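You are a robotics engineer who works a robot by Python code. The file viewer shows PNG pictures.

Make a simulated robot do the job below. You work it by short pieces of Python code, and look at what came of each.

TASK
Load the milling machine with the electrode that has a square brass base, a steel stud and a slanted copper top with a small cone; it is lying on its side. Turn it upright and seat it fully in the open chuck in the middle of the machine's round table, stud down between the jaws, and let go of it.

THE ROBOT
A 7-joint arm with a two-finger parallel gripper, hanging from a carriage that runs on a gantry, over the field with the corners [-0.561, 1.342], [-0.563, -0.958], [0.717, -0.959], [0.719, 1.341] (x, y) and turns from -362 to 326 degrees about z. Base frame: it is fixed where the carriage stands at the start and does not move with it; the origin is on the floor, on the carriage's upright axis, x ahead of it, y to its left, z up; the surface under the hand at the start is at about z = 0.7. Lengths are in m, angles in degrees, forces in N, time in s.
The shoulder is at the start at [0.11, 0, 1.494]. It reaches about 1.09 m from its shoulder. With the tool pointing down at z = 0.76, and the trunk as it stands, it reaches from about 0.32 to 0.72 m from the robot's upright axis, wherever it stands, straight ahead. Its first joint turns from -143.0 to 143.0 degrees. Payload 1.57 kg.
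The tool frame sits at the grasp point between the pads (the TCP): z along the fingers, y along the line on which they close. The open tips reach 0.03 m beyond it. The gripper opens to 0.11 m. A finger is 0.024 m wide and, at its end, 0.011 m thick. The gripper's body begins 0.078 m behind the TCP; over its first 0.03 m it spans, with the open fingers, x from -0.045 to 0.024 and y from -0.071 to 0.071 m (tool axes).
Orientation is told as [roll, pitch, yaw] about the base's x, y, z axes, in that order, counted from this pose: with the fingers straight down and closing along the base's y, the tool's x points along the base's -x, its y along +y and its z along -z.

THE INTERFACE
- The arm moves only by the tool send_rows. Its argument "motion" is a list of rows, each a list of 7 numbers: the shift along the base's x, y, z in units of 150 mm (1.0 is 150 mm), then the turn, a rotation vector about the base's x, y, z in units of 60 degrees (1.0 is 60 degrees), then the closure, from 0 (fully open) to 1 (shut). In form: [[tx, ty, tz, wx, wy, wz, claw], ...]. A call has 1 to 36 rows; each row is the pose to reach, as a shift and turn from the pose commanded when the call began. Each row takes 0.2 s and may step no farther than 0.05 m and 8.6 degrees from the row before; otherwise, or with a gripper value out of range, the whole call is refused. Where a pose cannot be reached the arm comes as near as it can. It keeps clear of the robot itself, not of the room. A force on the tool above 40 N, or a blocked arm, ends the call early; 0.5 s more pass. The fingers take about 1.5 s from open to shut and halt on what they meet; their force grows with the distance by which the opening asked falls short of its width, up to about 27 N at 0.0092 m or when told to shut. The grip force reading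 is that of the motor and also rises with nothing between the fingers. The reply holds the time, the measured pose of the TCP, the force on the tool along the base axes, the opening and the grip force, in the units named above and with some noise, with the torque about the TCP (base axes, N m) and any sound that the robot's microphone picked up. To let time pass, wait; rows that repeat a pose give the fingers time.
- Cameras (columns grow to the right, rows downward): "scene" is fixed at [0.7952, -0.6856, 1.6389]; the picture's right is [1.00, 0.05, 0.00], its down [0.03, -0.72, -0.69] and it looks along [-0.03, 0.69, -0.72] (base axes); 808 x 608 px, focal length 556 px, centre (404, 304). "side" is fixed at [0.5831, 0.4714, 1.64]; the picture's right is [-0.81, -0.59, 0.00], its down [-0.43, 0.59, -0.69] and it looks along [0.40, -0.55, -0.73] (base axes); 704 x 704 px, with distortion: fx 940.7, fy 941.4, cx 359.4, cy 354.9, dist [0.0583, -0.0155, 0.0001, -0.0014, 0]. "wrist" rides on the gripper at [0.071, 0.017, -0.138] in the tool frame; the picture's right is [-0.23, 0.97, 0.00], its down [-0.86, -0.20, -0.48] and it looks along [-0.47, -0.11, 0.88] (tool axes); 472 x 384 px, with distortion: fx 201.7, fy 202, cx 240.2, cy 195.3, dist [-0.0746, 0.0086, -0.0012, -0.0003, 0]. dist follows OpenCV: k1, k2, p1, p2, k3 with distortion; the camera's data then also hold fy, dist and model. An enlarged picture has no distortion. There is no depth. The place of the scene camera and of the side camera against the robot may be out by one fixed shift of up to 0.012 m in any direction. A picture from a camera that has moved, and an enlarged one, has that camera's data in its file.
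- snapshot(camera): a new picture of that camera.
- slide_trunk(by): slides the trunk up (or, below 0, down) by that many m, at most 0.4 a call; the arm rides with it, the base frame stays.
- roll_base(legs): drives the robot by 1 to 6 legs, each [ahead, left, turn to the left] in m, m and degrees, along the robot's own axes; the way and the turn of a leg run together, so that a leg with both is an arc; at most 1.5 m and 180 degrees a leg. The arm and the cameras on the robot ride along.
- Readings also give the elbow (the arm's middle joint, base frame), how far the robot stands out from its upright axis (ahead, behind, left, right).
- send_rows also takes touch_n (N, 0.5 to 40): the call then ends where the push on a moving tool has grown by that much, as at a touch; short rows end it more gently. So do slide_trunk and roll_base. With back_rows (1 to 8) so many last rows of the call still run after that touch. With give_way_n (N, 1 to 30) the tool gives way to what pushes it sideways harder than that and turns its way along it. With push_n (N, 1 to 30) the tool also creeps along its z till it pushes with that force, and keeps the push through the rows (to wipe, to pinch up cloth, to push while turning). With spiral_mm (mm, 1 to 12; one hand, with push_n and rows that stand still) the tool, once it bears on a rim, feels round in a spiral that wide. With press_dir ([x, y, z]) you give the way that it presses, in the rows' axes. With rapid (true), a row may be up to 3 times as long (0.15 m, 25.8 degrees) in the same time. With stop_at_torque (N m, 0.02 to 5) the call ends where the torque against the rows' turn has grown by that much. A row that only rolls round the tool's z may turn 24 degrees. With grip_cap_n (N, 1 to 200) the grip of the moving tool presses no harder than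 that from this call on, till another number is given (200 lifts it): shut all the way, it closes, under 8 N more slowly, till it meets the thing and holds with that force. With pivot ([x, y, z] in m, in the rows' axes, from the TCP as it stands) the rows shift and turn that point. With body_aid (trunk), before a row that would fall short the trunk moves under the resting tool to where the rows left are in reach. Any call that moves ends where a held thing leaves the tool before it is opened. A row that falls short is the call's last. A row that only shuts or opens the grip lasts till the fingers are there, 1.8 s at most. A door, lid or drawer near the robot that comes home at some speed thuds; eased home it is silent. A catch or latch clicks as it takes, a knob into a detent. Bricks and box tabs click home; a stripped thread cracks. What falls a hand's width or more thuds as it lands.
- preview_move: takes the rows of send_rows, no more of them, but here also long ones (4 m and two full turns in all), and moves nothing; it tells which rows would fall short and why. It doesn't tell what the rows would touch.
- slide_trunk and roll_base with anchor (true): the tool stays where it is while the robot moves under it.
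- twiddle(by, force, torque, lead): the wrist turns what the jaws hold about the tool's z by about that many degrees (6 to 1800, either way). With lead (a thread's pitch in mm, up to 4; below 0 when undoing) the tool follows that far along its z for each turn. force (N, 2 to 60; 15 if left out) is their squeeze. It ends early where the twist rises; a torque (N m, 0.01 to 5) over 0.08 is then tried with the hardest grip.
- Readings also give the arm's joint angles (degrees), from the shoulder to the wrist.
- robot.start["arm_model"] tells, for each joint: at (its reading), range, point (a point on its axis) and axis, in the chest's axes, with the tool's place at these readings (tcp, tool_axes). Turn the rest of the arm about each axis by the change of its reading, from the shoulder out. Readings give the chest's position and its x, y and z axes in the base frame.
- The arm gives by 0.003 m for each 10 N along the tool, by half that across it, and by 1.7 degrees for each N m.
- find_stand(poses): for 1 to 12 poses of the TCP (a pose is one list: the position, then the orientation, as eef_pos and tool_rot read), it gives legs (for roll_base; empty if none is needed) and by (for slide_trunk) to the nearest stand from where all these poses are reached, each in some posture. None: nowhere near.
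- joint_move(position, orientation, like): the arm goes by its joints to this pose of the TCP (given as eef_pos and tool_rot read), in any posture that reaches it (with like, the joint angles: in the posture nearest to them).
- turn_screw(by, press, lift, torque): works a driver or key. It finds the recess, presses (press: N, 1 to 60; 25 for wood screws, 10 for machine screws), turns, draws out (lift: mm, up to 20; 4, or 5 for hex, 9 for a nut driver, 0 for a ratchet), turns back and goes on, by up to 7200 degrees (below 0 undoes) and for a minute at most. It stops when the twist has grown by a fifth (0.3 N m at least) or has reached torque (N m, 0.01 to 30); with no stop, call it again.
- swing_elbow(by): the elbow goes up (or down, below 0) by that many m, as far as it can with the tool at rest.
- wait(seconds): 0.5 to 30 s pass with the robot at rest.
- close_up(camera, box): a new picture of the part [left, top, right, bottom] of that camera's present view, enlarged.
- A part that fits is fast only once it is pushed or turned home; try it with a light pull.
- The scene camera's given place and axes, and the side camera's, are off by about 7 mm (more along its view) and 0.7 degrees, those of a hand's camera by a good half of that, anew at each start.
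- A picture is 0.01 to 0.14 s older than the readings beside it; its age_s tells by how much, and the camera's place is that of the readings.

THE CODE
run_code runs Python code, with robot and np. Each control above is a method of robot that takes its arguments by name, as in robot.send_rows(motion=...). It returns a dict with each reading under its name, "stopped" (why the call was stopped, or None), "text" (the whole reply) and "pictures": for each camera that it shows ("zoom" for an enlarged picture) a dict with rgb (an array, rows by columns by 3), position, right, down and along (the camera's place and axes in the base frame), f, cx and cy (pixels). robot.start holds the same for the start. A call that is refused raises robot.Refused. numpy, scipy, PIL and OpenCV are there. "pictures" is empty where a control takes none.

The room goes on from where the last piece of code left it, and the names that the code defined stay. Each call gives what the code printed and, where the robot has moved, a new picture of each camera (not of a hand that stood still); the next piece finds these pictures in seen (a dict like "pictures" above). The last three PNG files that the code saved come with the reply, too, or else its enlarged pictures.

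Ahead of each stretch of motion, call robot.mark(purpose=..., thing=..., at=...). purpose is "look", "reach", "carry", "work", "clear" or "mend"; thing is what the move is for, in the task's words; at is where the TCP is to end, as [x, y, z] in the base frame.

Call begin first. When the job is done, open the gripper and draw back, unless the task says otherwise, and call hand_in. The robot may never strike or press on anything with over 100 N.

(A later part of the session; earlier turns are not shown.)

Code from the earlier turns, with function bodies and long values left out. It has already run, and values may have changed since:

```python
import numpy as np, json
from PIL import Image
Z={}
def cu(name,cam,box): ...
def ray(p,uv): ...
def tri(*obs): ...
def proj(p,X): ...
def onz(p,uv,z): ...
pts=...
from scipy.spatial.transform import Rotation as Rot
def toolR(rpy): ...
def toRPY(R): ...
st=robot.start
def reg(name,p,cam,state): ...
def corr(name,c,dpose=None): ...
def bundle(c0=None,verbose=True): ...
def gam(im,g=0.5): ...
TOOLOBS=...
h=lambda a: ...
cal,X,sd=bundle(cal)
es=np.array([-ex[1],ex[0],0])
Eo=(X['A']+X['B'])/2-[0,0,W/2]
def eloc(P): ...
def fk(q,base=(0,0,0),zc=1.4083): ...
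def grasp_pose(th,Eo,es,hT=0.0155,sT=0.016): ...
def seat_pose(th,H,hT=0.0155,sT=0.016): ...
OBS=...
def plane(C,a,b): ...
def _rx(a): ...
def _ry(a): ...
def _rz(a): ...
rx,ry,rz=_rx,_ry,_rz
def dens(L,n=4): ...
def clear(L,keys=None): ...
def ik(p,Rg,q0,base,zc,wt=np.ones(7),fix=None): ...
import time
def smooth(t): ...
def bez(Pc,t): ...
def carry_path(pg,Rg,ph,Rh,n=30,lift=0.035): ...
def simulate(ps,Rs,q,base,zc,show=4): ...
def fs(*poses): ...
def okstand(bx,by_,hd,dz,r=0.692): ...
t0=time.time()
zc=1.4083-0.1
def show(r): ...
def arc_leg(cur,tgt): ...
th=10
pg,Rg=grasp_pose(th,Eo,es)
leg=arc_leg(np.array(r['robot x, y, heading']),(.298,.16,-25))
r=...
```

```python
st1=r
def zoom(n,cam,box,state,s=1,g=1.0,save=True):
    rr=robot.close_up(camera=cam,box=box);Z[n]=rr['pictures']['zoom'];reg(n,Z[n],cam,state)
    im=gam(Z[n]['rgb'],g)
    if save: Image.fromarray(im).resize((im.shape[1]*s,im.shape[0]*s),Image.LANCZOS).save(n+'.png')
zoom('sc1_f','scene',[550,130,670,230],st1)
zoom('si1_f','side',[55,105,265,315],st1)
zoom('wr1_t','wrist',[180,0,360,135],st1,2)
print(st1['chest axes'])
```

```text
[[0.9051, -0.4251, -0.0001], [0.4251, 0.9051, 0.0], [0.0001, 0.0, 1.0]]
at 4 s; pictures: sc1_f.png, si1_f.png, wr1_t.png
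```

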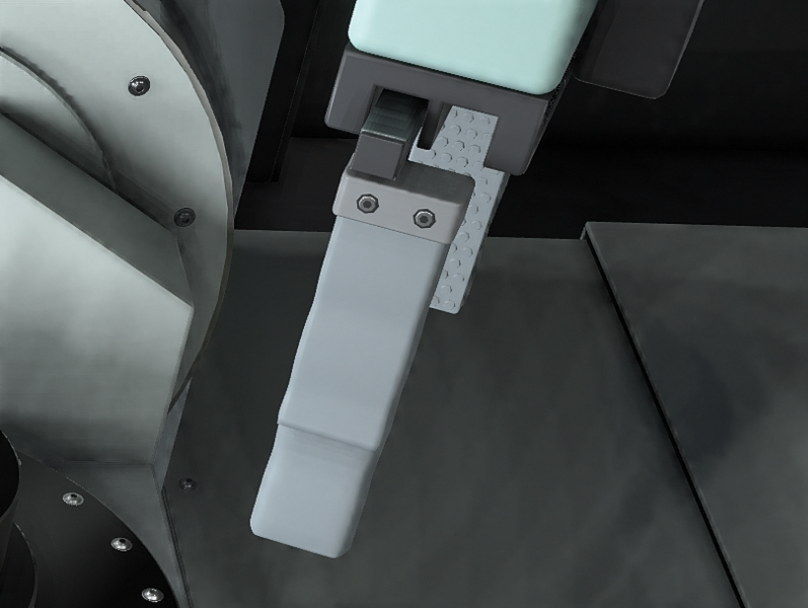

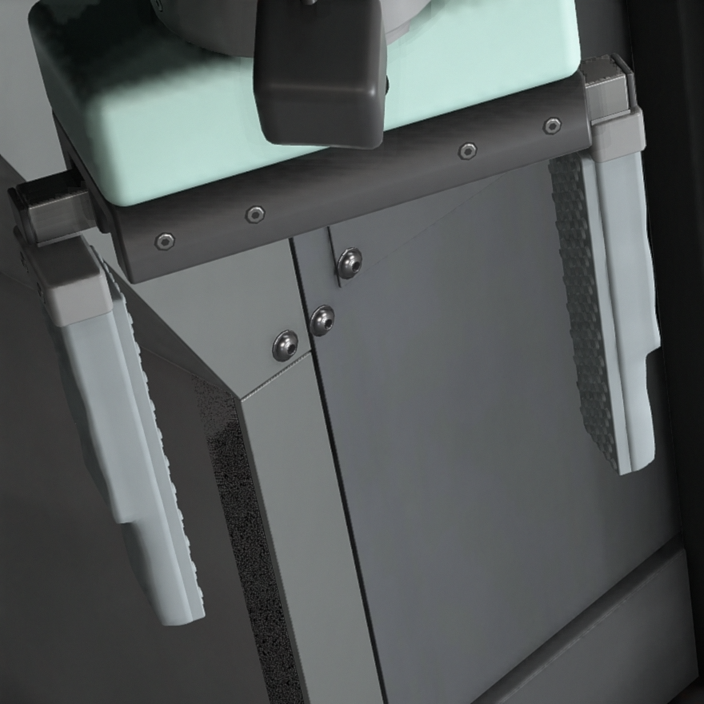

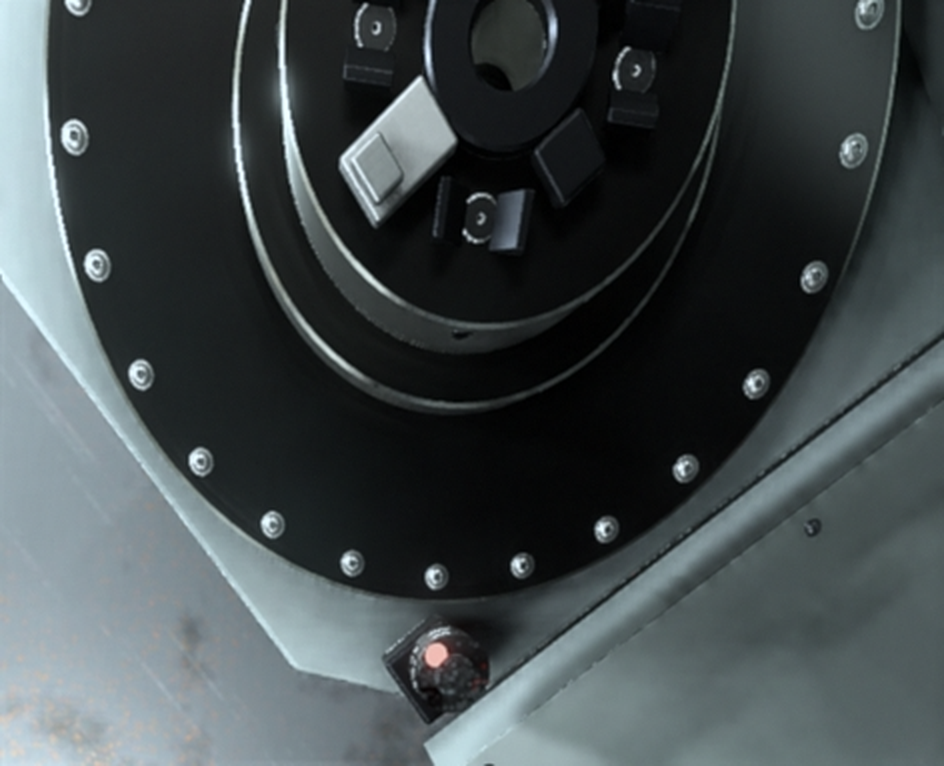

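```python
zoom('sc1_box','scene',[230,0,450,140],st1,1,.7)
zoom('wr1_el','wrist',[10,145,85,210],st1,2)
```

```text
at 4 s; pictures: sc1_box.png, wr1_el.png
```

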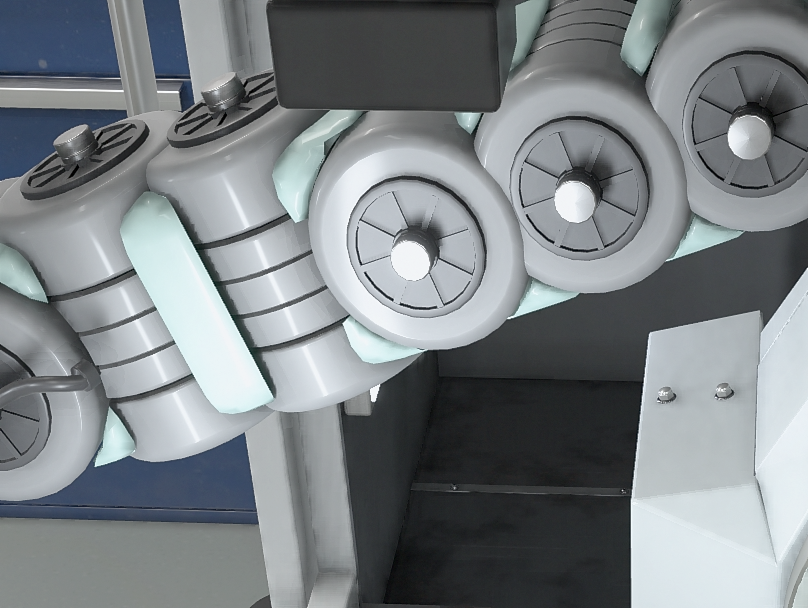

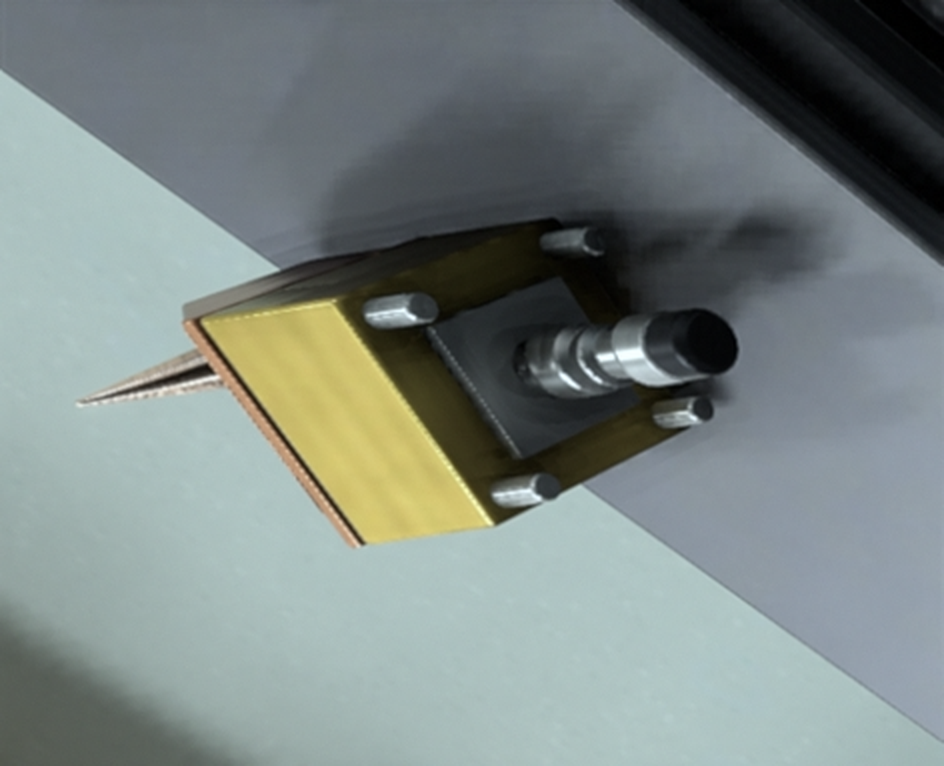

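```python
def stand(r):
    ax=np.array(r['chest axes']);c=r['chest position']
    return (c[0],c[1],np.degrees(np.arctan2(ax[0][1],ax[0][0]))),c[2]
base,zc=stand(st1);q1=np.array(st1['joint angles']);L,Rt=fk(q1,base,zc);print(base,zc,L[-1],toRPY(Rt))
Cb=corr('sc1_box',cal);n=np.array([-0.05,-1,0])
for i,uv in [(6,(412,260)),(7,(575,201)),(8,(750,137))]:
    o,d=ray(Cb,uv);s=np.linalg.lstsq(np.c_[d,-n],L[i]-o,rcond=None);print('knob',s[0][1],np.sqrt(s[1]))
TOOLOBS+=[('sc1_f',(458,314),(-.012,.0555,.03),4),('sc1_f',(296,547),(0,-.065,.03),4),('si1_f',(203,617),(.012,.0555,.03),2.5),('si1_f',(620,474),(.012,-.0555,.03),2.5)]
Ct=corr('wr1_t',cal)
for uv in [(74,136),(97,264),(141,373),(201,461),(272,524),(352,562),(436,576),(522,566),(606,529),(686,468),(756,383),(815,276),(854,150),(869,10)]:
    Pb=onz(Ct,h(uv),0.9265);a=np.degrees(np.arctan2(Pb[1]-.1916,Pb[0]-.9756));k='bolt%d'%(int(round((a-5.7)/15))%24)
    if k in X: print(k,(Pb-X[k])*1000)
    OBS.append(('wr1_t',k,h(uv),1.2))
for k,uv in {'pad-x-y':(377,27),'pad+x-y':(481,218),'pad+x+y':(636,70),'jaw-y':(372,168)}.items(): OBS.append(('wr1_t',k,h(uv),1.2))
for k,uv in {'A':(332,300),'B':(496,525),'D':(202,320),'C':(364,544),'tip':(78,403),'pinA':(425,308),'pinB':(546,486)}.items(): OBS.append(('wr1_el',k,h(uv),3))
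OBS=[o for o in OBS if not(o[0]=='wr_el' and o[1] in('A','C'))]
cal,X,sd=bundle(cal)
for k in list(pts)+['hole','spike']: print(k,X[k],sd[k]*1000)
```

```text
(0.2987, 0.1613, np.float64(-25.158123228205227)) 1.3095 [1.0793 0.0631 1.1325] [  0.0818  -0.275  -25.0431]
knob 0.06431619894259073 [0.0004]
knob 0.06417518259111268 [0.0017]
knob 0.06346998913743866 [0.0023]
bolt15 [ 2.7757 -0.5577 -0.2553]
bolt16 [ 2.3407 -0.4575  0.212 ]
bolt17 [ 2.0447 -0.0058 -0.5547]
bolt18 [ 2.4804 -0.3211 -0.6841]
bolt19 [ 2.0735 -0.4054 -0.5417]
bolt20 [ 1.8738 -0.3857 -0.4677]
bolt21 [ 1.9953 -0.6227 -0.6473]
bolt22 [ 2.2952 -0.9975 -0.752 ]
bolt23 [ 1.7842 -0.9205 -0.483 ]
bolt0 [ 1.6893 -1.2258 -0.4371]
bolt1 [ 1.3192 -1.6189  0.0314]
bolt2 [ 2.1578 -0.9322 -0.4942]
scene [1.8081 5.2027 0.8866] [-0.5148 -0.2509 -0.2812]
side [ 3.1939 -3.2519 10.9137] [-0.2131 -0.2661 -0.0013]
wrist [-3.3495 -0.4597  4.8176] [0.1137 0.2704 0.2889]
rms 0.33662946923673137
('si_f1', (429, 624), (0.012, 0.055, 0.03), 5) [ 1.4472 -1.2844]
('si1_f', (203, 617), (0.012, 0.0555, 0.03), 2.5) [ 1.1974 -1.119 ]
A [ 0.8596 -0.3282  0.8864] [0.6598 1.0238 1.7892]
B [ 0.9026 -0.3529  0.8861] [0.6496 1.0047 1.8208]
C [ 0.8881 -0.3778  0.8862] [0.6805 1.0318 1.8887]
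D [ 0.8452 -0.3528  0.8856] [0.6588 1.0364 1.8782]
tip [ 0.8373 -0.3927  0.8845] [0.6878 1.0643 1.9949]
pinA [ 0.8686 -0.3216  0.8818] [0.6735 1.014  1.8184]
pinB [ 0.9032 -0.3415  0.8817] [0.654  1.0032 1.8103]
hole [0.9775 0.1918 0.9896] [0.6094 0.5977 0.6978]
spike [0.9403 0.1959 1.0095] [0.5606 0.5696 0.6388]
at 4 s; pictures: none, as the robot has not moved
```

```python
def eframe(X):
    ex=(X['B']-X['A']+X['C']-X['D']);ex[2]=0;ex/=np.linalg.norm(ex);es=np.array([-ex[1],ex[0],0])
    W=np.linalg.norm(X['B']-X['A']);Eo=(X['A']+X['B'])/2-[0,0,W/2];return Eo,es,ex,W
Eo,es,ex,W=eframe(X);print(Eo,es,W)
pg,Rg=grasp_pose(10,Eo,es)
for q3 in (6,8,10):
    for dz in (0,.04,.08):
        q,e=ik(pg-dz*Rg[:,2],Rg,np.array([15,26,8,6,12,-36,68.]),base,zc,fix=q3)
        print(q3,dz,np.round(q,1),'e%.1f'%e,'%.3f'%min(clear(fk(q,base,zc)[0],['jamb','post']).values()))
pp=pg-.08*Rg[:,2]
qp,e=ik(pp,Rg,np.array([15,26,8,6,12,-36,68.]),base,zc,fix=8)
for u in np.linspace(0,1,9):
    L,Rt=fk(q1+(qp-q1)*u,base,zc);c=clear(L);k=min(c,key=c.get);print(L[-1],toRPY(Rt),k,'%.3f'%c[k])
```

```text
[ 0.8811 -0.3406  0.8614] [0.5001 0.866  0.    ] 0.04963889837490298
6 0 [ 15.8  26.4   6.    4.5  11.6 -33.8  69.1] e0.0 0.106
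6 0.04 [ 16.5  26.8   6.    6.1  11.8 -36.1  69.8] e0.0 0.102
6 0.08 [ 17.1  27.8   6.    6.5  11.4 -37.7  69.9] e0.0 0.100
8 0 [ 12.7  27.1   8.    3.3  11.7 -33.   67.6] e0.0 0.113
8 0.04 [ 13.5  27.2   8.    5.3  11.9 -35.7  68.5] e0.0 0.109
8 0.08 [ 14.2  28.2   8.    5.8  11.4 -37.3  68.6] e0.0 0.107
10 0 [ 10.1  28.7   9.7   0.8  10.4 -31.2  65.6] e0.3 0.121
10 0.04 [ 10.5  27.9  10.    4.1  11.5 -34.8  66.9] e0.0 0.117
10 0.08 [ 11.1  28.9  10.    4.7  10.8 -36.5  67. ] e0.0 0.114
[1.0793 0.0631 1.1325] [  0.0818  -0.275  -25.0431] wall 0.132
[1.0743 0.0038 1.1097] [  1.4934   1.0486 -36.764 ] wall 0.136
[ 1.0629 -0.0556  1.087 ] [  2.4669   2.5417 -48.5264] wall 0.148
[ 1.0451 -0.1144  1.0643] [  2.9968   4.1068 -60.3315] wall 0.167
[ 1.021  -0.1717  1.0417] [  3.0955   5.6493 -72.1834] wall 0.193
[ 0.9905 -0.2267  1.0193] [  2.7926   7.0813 -84.0844] jamb 0.190
[ 0.9539 -0.2788  0.9972] [  2.1339   8.3249 -96.031 ] jamb 0.164
[ 0.9115 -0.3269  0.9753] [   1.1791    9.3145 -108.0115] jamb 0.136
[ 0.8638 -0.3705  0.9537] [   0.       10.     -120.0048] jamb 0.107
at 4 s; pictures: none, as the robot has not moved
```

```python
qp,e=ik(pp,Rg,np.array([15,26,8,6,12,-36,68.]),base,zc,fix=7);print(qp)
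robot.mark(purpose='reach',thing='electrode',at=[float(v) for v in pg])
r=robot.joint_move(position=[float(v) for v in pp],orientation=[float(v) for v in toRPY(Rg)],like=[float(v) for v in qp]);show(r);st2=r
base,zc=stand(r);L,Rt=fk(r['joint angles'],base,zc);print(clear(L,['jamb','post']),L[-1],pp)
```

```text
[ 15.6613  27.9605   7.0003   6.161   11.431  -37.5119  69.2471]
{'stopped': None, 'time_s': 6.0, 'eef_pos': [0.8635, -0.3704, 0.953], 'tool_rot': [-0.1, 10.2, -120.3], 'force': [0.3, -0.6, 0.2], 'ft_torque': [-0.01, 0.01, 0.05], 'opening': 0.11, 'gripper_force': 0.1, 'joint angles': [7.5, 31.8, 12.3, 0.0, 6.8, -33.2, 64.0], 'robot x, y, heading': [0.2971, 0.1607, -25.5], 'chest position': [0.2992, 0.1617, 1.3089]}
{'jamb': np.float64(0.12545135199414084), 'post': np.float64(0.13181650644458862)} [ 0.8639 -0.3691  0.9537] [ 0.8638 -0.3705  0.9537]
at 6 s; pictures: scene, wrist, side
```

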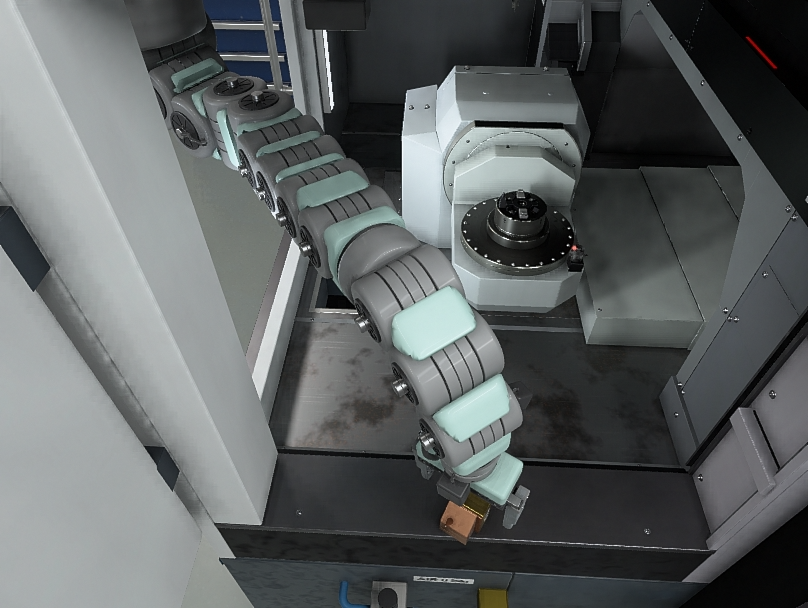

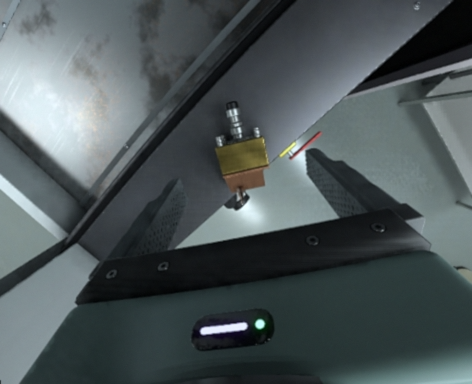

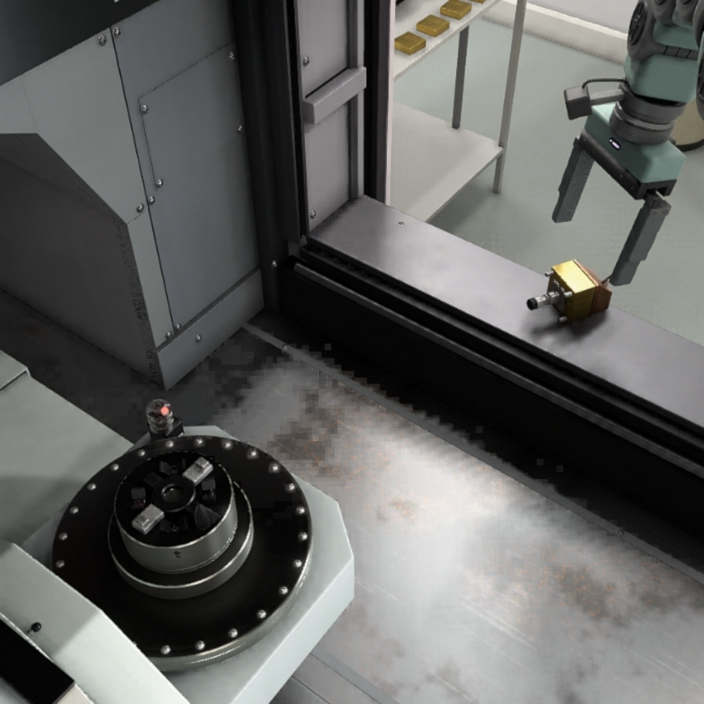

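```python
zoom('wr2_el','wrist',[180,92,310,215],st2,2,.8)
zoom('si2_el','side',[520,180,670,330],st2,2,.8)
zoom('sc2_el','scene',[410,450,545,552],st2,1,.7)
```

```text
at 6 s; pictures: wr2_el.png, si2_el.png, sc2_el.png
```

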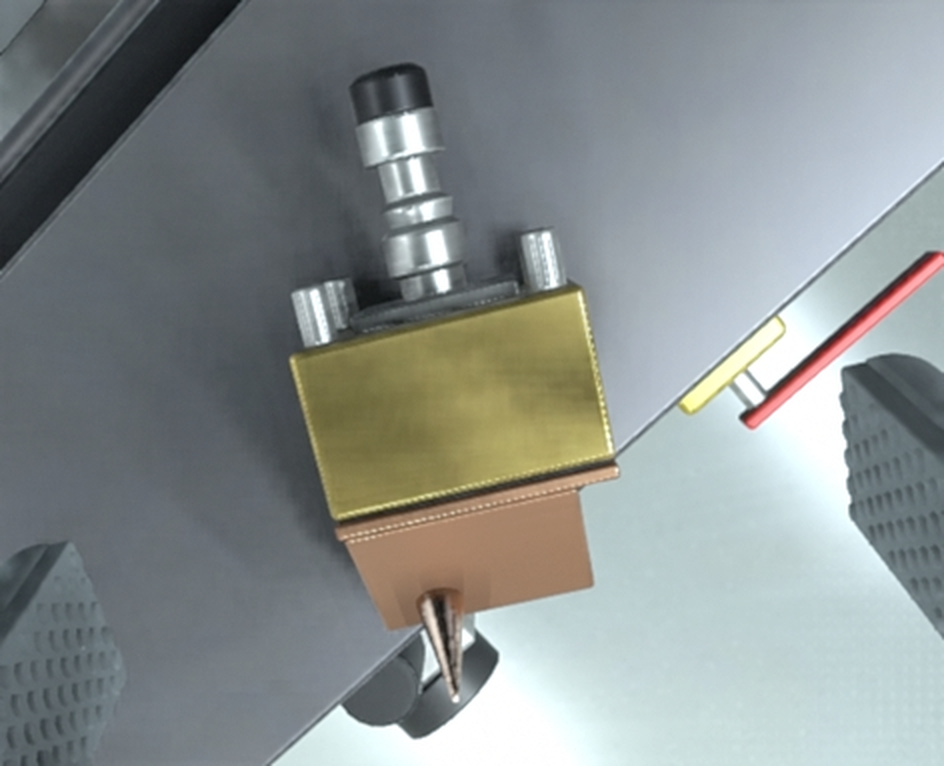

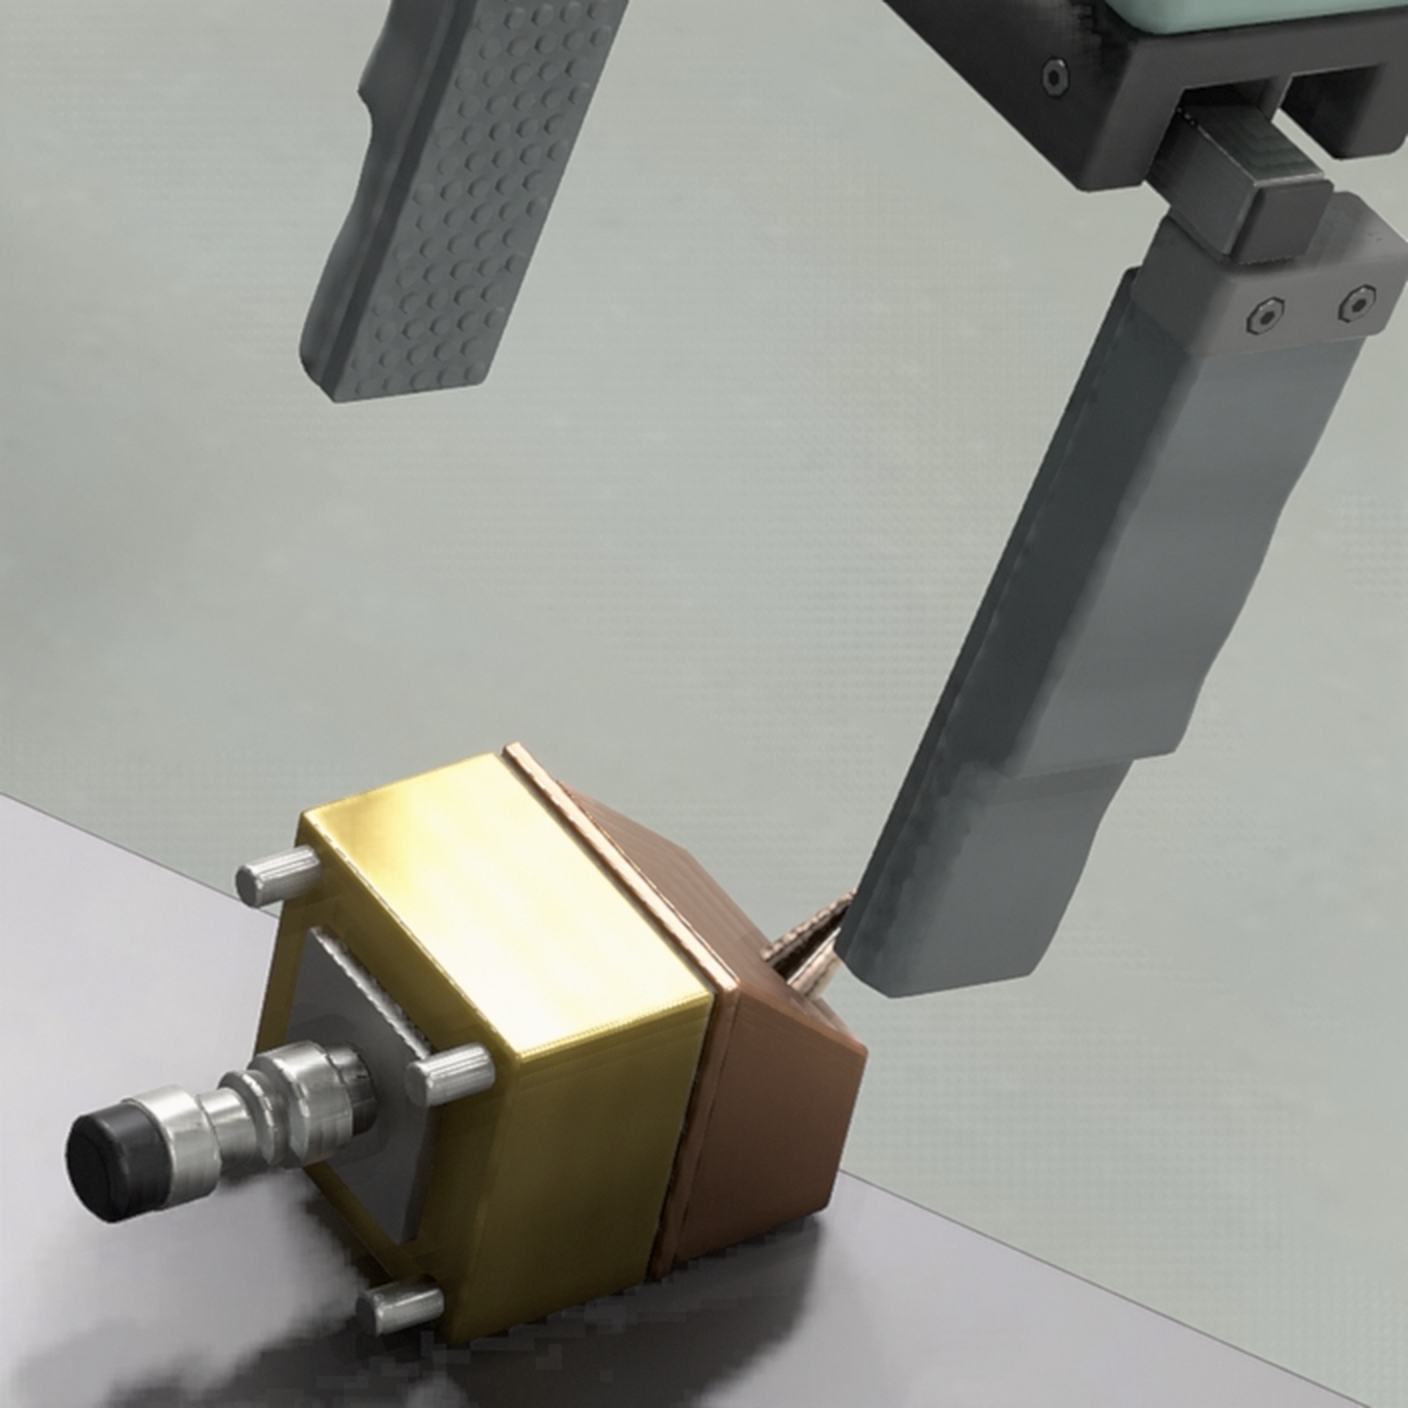

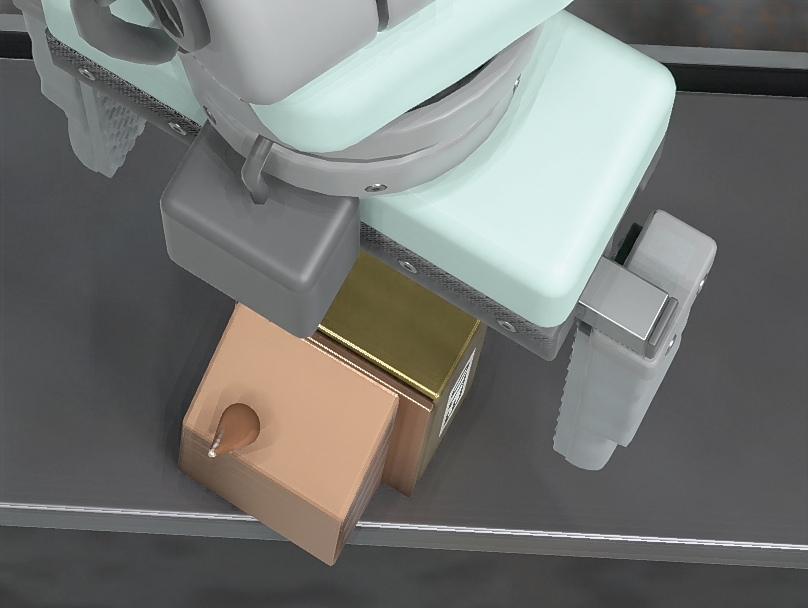

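```python
for k,uv in {'A':(291,356),'B':(581,286),'C':(614,456),'D':(336,520),'tip':(456,701)}.items(): OBS.append(('wr2_el',k,h(uv),1.5))
for k,uv in {'B':(303,812),'A':(518,1060),'C':(494,753),'D':(712,994),'pinA':(417,1085),'pinB':(247,885)}.items(): OBS.append(('si2_el',k,h(uv),2))
# tool y at this pose points to +x/-y side => finger +y is the B side
print(toolR(st2['tool_rot']))
TOOLOBS+=[('si2_el',h((335,402)),(.012,.0555,.03),1.5),('si2_el',h((485,383)),(-.012,.0555,.03),2),('si2_el',h((836,953)),(.012,-.0555,.03),2),('sc2_el',(110,178),(-.012,-.0555,.03),3),('sc2_el',(553,449),(-.012,.0555,.03),3)]
cal,X,sd=bundle(cal)
for k in list(pts)+['hole','spike']: print(k,X[k],sd[k]*1000)
Eo,es,ex,W=eframe(X);print(Eo,es,np.degrees(np.arctan2(es[1],es[0])),W)
pg,Rg=grasp_pose(10,Eo,es,hT=0.0165,sT=0.017);print(pg,toRPY(Rg))
```

```text
[[ 0.4966  0.8636  0.0878]
 [ 0.8498 -0.5043  0.1538]
 [ 0.1771 -0.0017 -0.9842]]
scene [ 1.8251  5.4852 -0.4079] [-0.5275 -0.2573 -0.2872]
side [ 2.2701 -2.4195 10.5617] [-0.1242 -0.1883 -0.0372]
wrist [-2.9119  0.3597  5.0581] [0.1869 0.1618 0.2158]
rms 0.42909478723619954
('si_f1', (429, 624), (0.012, 0.055, 0.03), 5) [ 1.7976 -1.5407]
('wr_f2', (237, 102), (0.012, -0.0555, 0.03), 4) [-0.047  -2.5379]
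('wr_f3', (157, 119), (0.012, 0.0555, 0.03), 4) [-1.0451 -1.9472]
('si2_el', (242.25, 191.25), (-0.012, 0.0555, 0.03), 2) [ 1.6107 -0.368 ]
('si2_el', (417.75, 476.25), (0.012, -0.0555, 0.03), 2) [-0.6302 -1.9751]
('sc2_el', (110, 178), (-0.012, -0.0555, 0.03), 3) [0.1836 2.1494]
('sc2_el', (553, 449), (-0.012, 0.0555, 0.03), 3) [-0.646   1.5627]
A [ 0.8595 -0.3291  0.8868] [0.3631 0.4713 0.6781]
B [ 0.9027 -0.354   0.8868] [0.3551 0.4848 0.6933]
C [ 0.8883 -0.3788  0.8867] [0.3612 0.5107 0.7063]
D [ 0.8453 -0.3541  0.8864] [0.3462 0.4726 0.6915]
tip [ 0.8372 -0.3938  0.8852] [0.4024 0.5471 0.7938]
pinA [ 0.8688 -0.3226  0.8822] [0.4391 0.5969 0.7337]
pinB [ 0.9034 -0.3426  0.8823] [0.4365 0.6011 0.7196]
hole [0.9776 0.1914 0.9895] [0.4429 0.4265 0.6189]
spike [0.9404 0.1956 1.0095] [0.413  0.4131 0.5772]
[ 0.8811 -0.3416  0.8619] [0.4992 0.8665 0.    ] 60.05356673572548 0.049790432052008844
[ 0.8703 -0.3604  0.8744] [   0.       10.     -119.9464]
at 6 s; pictures: none, as the robot has not moved
```

```python
cmd_p,cmd_R=pp.copy(),toolR([0,10,-120.0048])
def rows(ps,Rs,cl,p0=None,R0_=None):
    p0=cmd_p if p0 is None else p0;Rr=cmd_R if R0_ is None else R0_
    if np.isscalar(cl): cl=[cl]*len(ps)
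    return [[float(v) for v in np.r_[(np.array(p)-p0)/.15,np.degrees(Rot.from_matrix(Q@Rr.T).as_rotvec())/60,c]] for p,Q,c in zip(ps,Rs,cl)]
pg,Rg=grasp_pose(10,Eo,es,hT=0.018,sT=0.017)
u=[.12,.32,.55,.75,.89,.97,1,1]
m=rows([cmd_p+(pg-cmd_p)*k for k in u],[Rg]*8,[.08,.16,.24,.3,.34,.36,.36,1])
pv=robot.preview_move(motion=m);print(pv['text'])
if 'every row is in reach' in pv['text']:
    robot.mark(purpose='reach',thing='electrode',at=[float(v) for v in pg])
    r=robot.send_rows(motion=m);show(r);st3=r;cmd_p,cmd_R=pg.copy(),Rg.copy()
    base,zc=stand(r);L,Rt=fk(r['joint angles'],base,zc);print(clear(L,['jamb','post']),pg)
```

```text
every row is in reach
{'stopped': None, 'time_s': 9.2, 'eef_pos': [0.8707, -0.3617, 0.8749], 'tool_rot': [0.0, 10.2, -119.8], 'force': [0.1, 1.0, 0.8], 'ft_torque': [0.04, -0.08, 0.04], 'opening': 0.0511, 'gripper_force': 27.6, 'joint angles': [12.2, 29.0, 8.5, 0.3, 10.2, -30.8, 65.5], 'robot x, y, heading': [0.2971, 0.1607, -25.5], 'chest position': [0.2991, 0.1616, 1.3089]}
  >> ["joints allow a turn about the tool's z of: [100.0, -240.0]"]
{'jamb': np.float64(0.11602087463707618), 'post': np.float64(0.12777160908454946)} [ 0.8695 -0.3617  0.8744]
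at 9 s; pictures: scene, wrist, side
```

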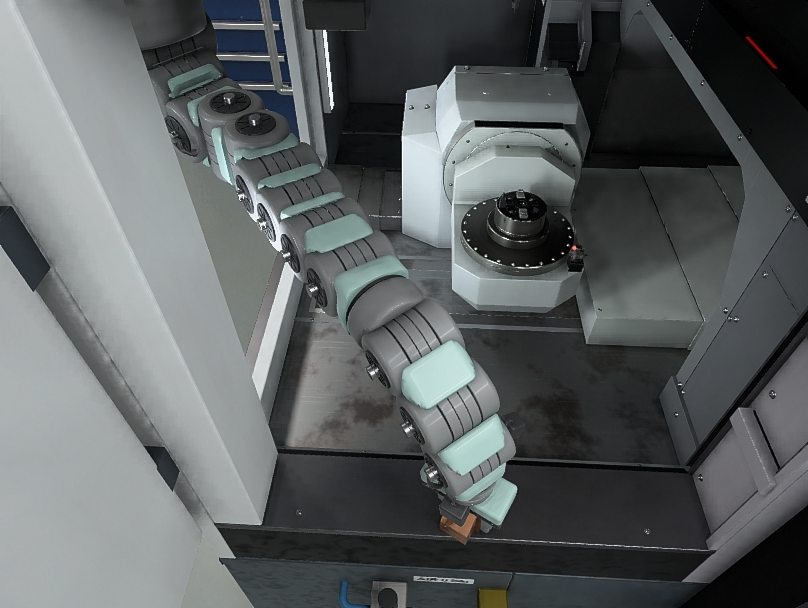

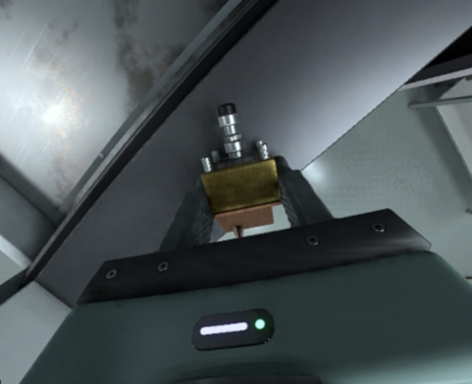

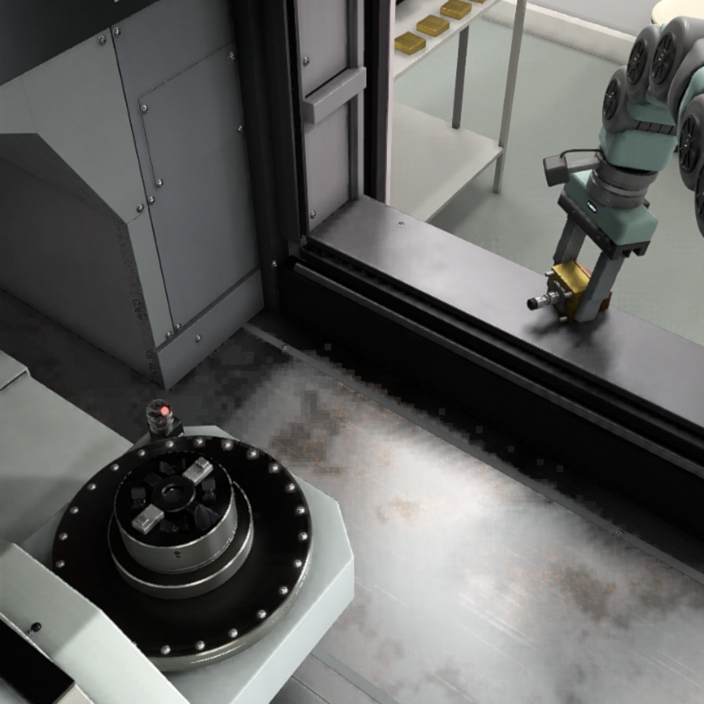

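```python
zoom('wr3_el','wrist',[165,95,315,245],st3,2,.7)
zoom('si3_el','side',[515,225,635,345],st3,1,.7)
zoom('sc3_el','scene',[410,450,545,552],st3,1,.7)
q=np.array(st3['joint angles'])
pl=pg+[0.004,0.012,0.115]
ql,e=ik(pl,Rg,q,base,zc,wt=np.array([1,1,1,10,1,1,1]));print(ql,e,clear(fk(ql,base,zc)[0],['jamb','post']))
tgt=(0.08,0.19,0);leg=arc_leg(np.array(base),tgt);print(leg)
for u in np.linspace(0,1,6):
    t=np.radians(leg[2])*u;V=np.eye(2) if t==0 else np.array([[np.sin(t),-(1-np.cos(t))],[1-np.cos(t),np.sin(t)]])/t
    xy=np.array(base[:2])+rz(np.radians(base[2]))[:2,:2]@V@np.array(leg[:2])*u
    L,Rt=fk(ql,(xy[0],xy[1],base[2]+leg[2]*u),zc);c=clear(L);k=min(c,key=c.get);print(xy,L[-1],k,'%.3f'%c[k])
uu=[.03,.12,.28,.5,.72,.9,1]
m=rows([pg+(pl-pg)*np.array([k*k,k*k,k]) for k in uu],[Rg]*len(uu),1)
print(robot.preview_move(motion=m)['text'])
```

```text
[ -1.5361  32.9839  17.1554   0.3369   3.9374 -34.4559  63.2822] 0.0018415318474363925 {'jamb': np.float64(0.1501645940099478), 'post': np.float64(0.1547399984076027)}
[-0.22180289254847305, -0.020195370422705264, 25.17611723921072]
[0.2991 0.1616] [ 0.8735 -0.3497  0.9894] jamb 0.150
[0.2566 0.175 ] [ 0.8737 -0.2839  0.9894] jamb 0.160
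[0.2131 0.1845] [ 0.8681 -0.2184  0.9894] jamb 0.173
[0.169  0.1903] [ 0.8568 -0.1537  0.9894] jamb 0.189
[0.1245 0.1921] [ 0.8398 -0.0901  0.9894] jamb 0.208
[0.08 0.19] [ 0.8173 -0.0284  0.9894] jamb 0.229
every row is in reach
at 9 s; pictures: scene, wrist, side, wr3_el.png, si3_el.png, sc3_el.png
```

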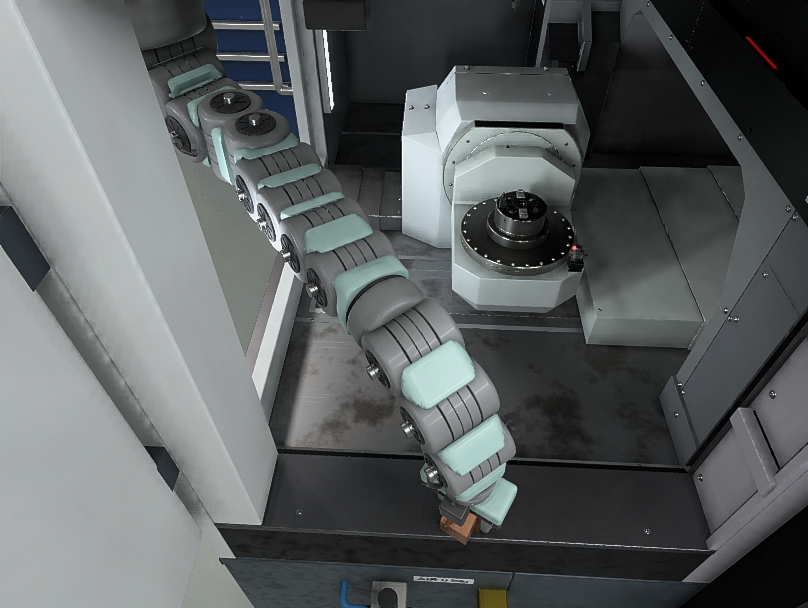

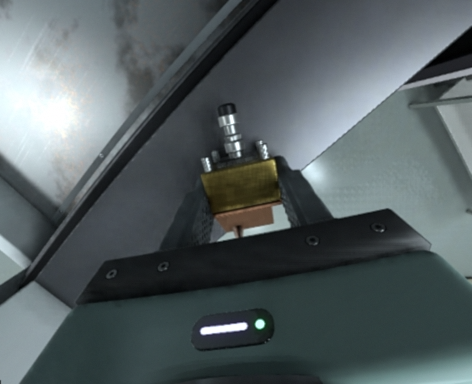

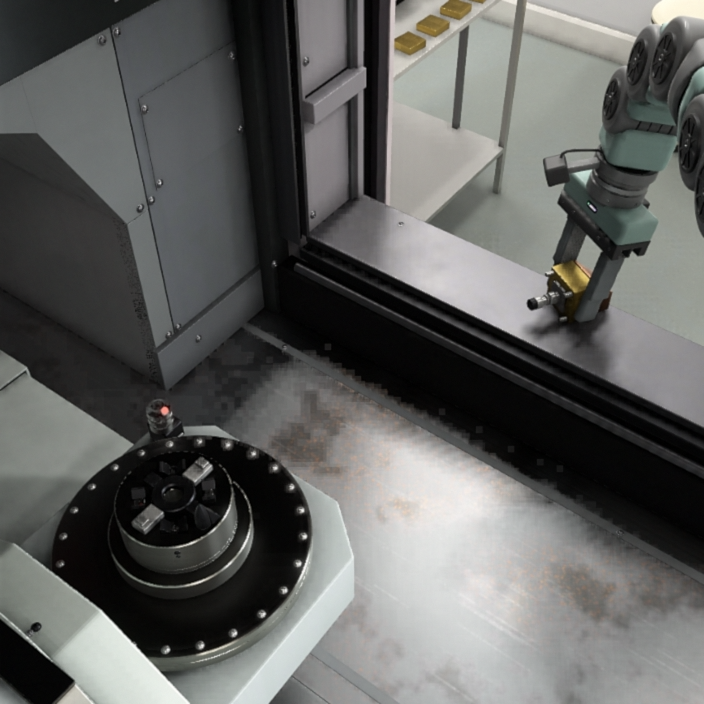

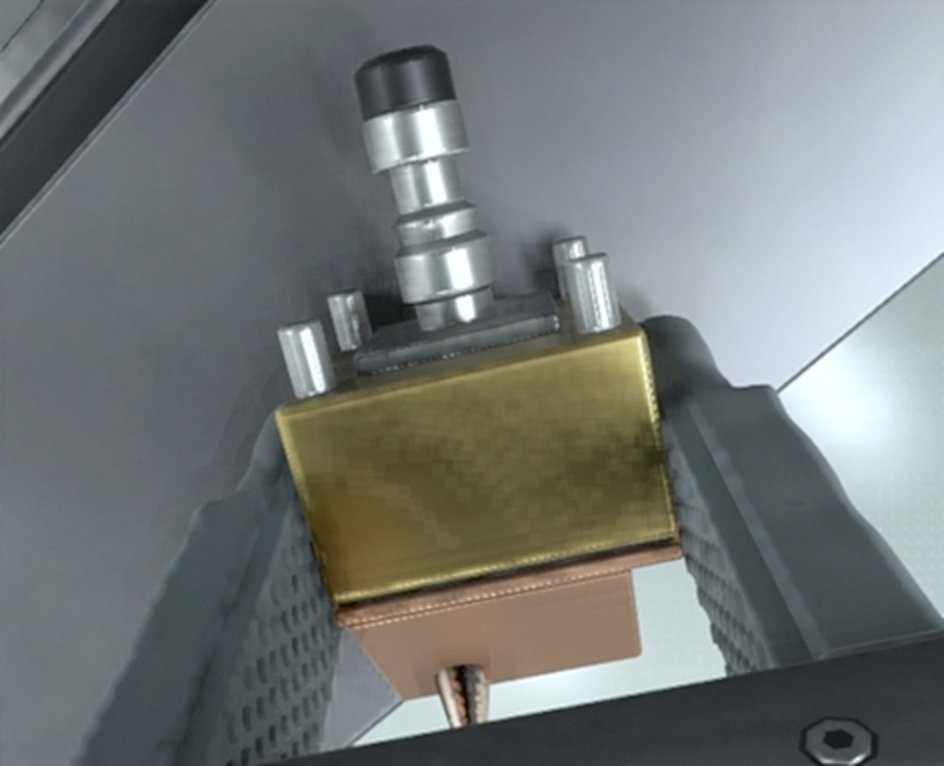

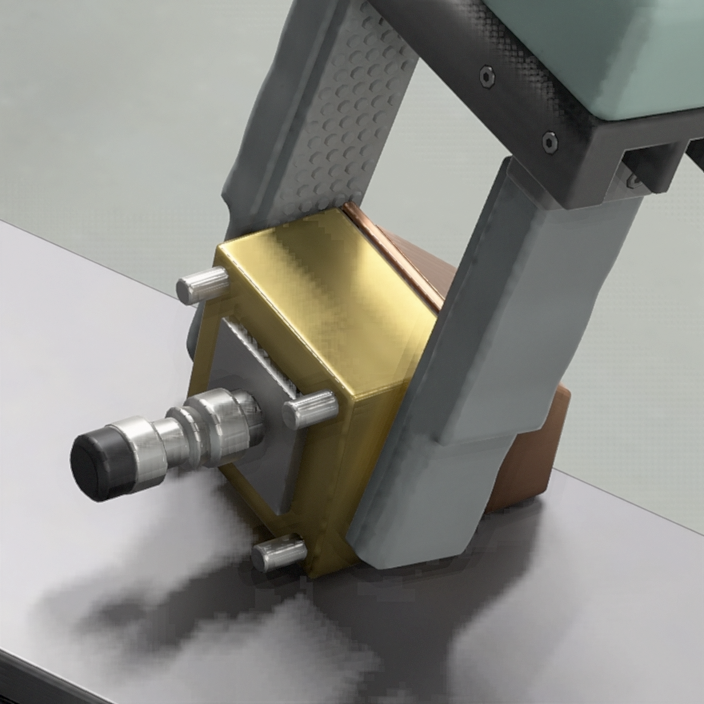

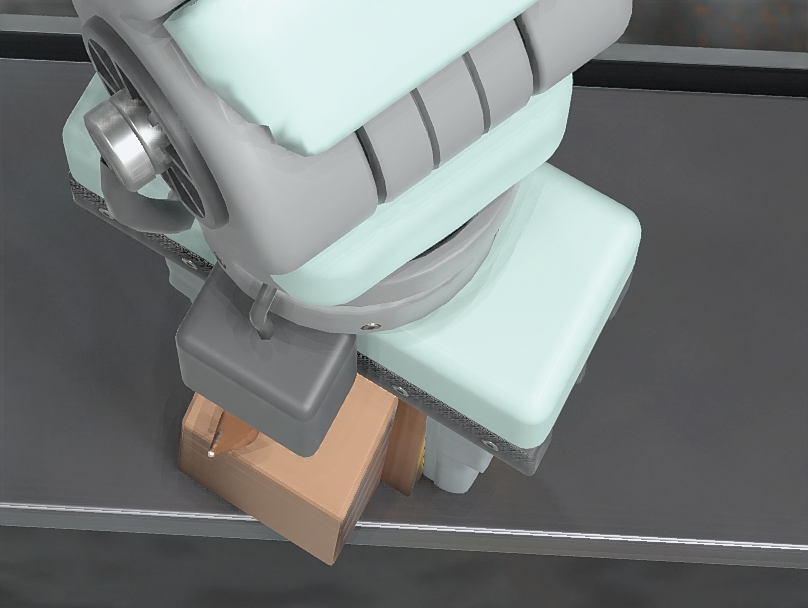

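```python
# electrode pose in the tool frame (origin: centre of brass underside; z up the electrode; x toward the fingertips' side)
Re_w=np.c_[[0,0,-1.],np.cross(-es,[0,0,-1.]),-es]
T3=np.array(st3['eef_pos']);R3=toolR(st3['tool_rot'])
Et,ERt=R3.T@(Eo-T3),R3.T@Re_w;print(Et,ERt)
robot.mark(purpose='carry',thing='electrode',at=[0.963,0.191,1.014])
r=robot.send_rows(motion=m);show(r);st4=r;cmd_p=pl.copy()
base,zc=stand(r);L,Rt=fk(r['joint angles'],base,zc);print(clear(L,['jamb','post']),pl)
zoom('wr4_el','wrist',[165,95,315,245],st4,2,.7)
```

```text
[ 0.02   -0.001   0.0168] [[-0.1771 -0.0025 -0.9842]
 [-0.      1.     -0.0026]
 [ 0.9842 -0.0005 -0.1771]]
{'stopped': None, 'time_s': 11.7, 'eef_pos': [0.8727, -0.3503, 0.9891], 'tool_rot': [0.0, 10.2, -119.8], 'force': [0.1, -0.4, -11.2], 'ft_torque': [-0.02, -0.02, -0.02], 'opening': 0.0511, 'gripper_force': 27.0, 'joint angles': [-0.8, 33.6, 16.8, -0.9, 3.2, -33.3, 63.0], 'robot x, y, heading': [0.2971, 0.1607, -25.5], 'chest position': [0.2979, 0.162, 1.3178]}
  >> ["joints allow a turn about the tool's z of: [100.0, -240.0]"]
{'jamb': np.float64(0.14727682095263572), 'post': np.float64(0.15203891278476014)} [ 0.8735 -0.3497  0.9894]
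at 12 s; pictures: scene, wrist, side, wr4_el.png
```

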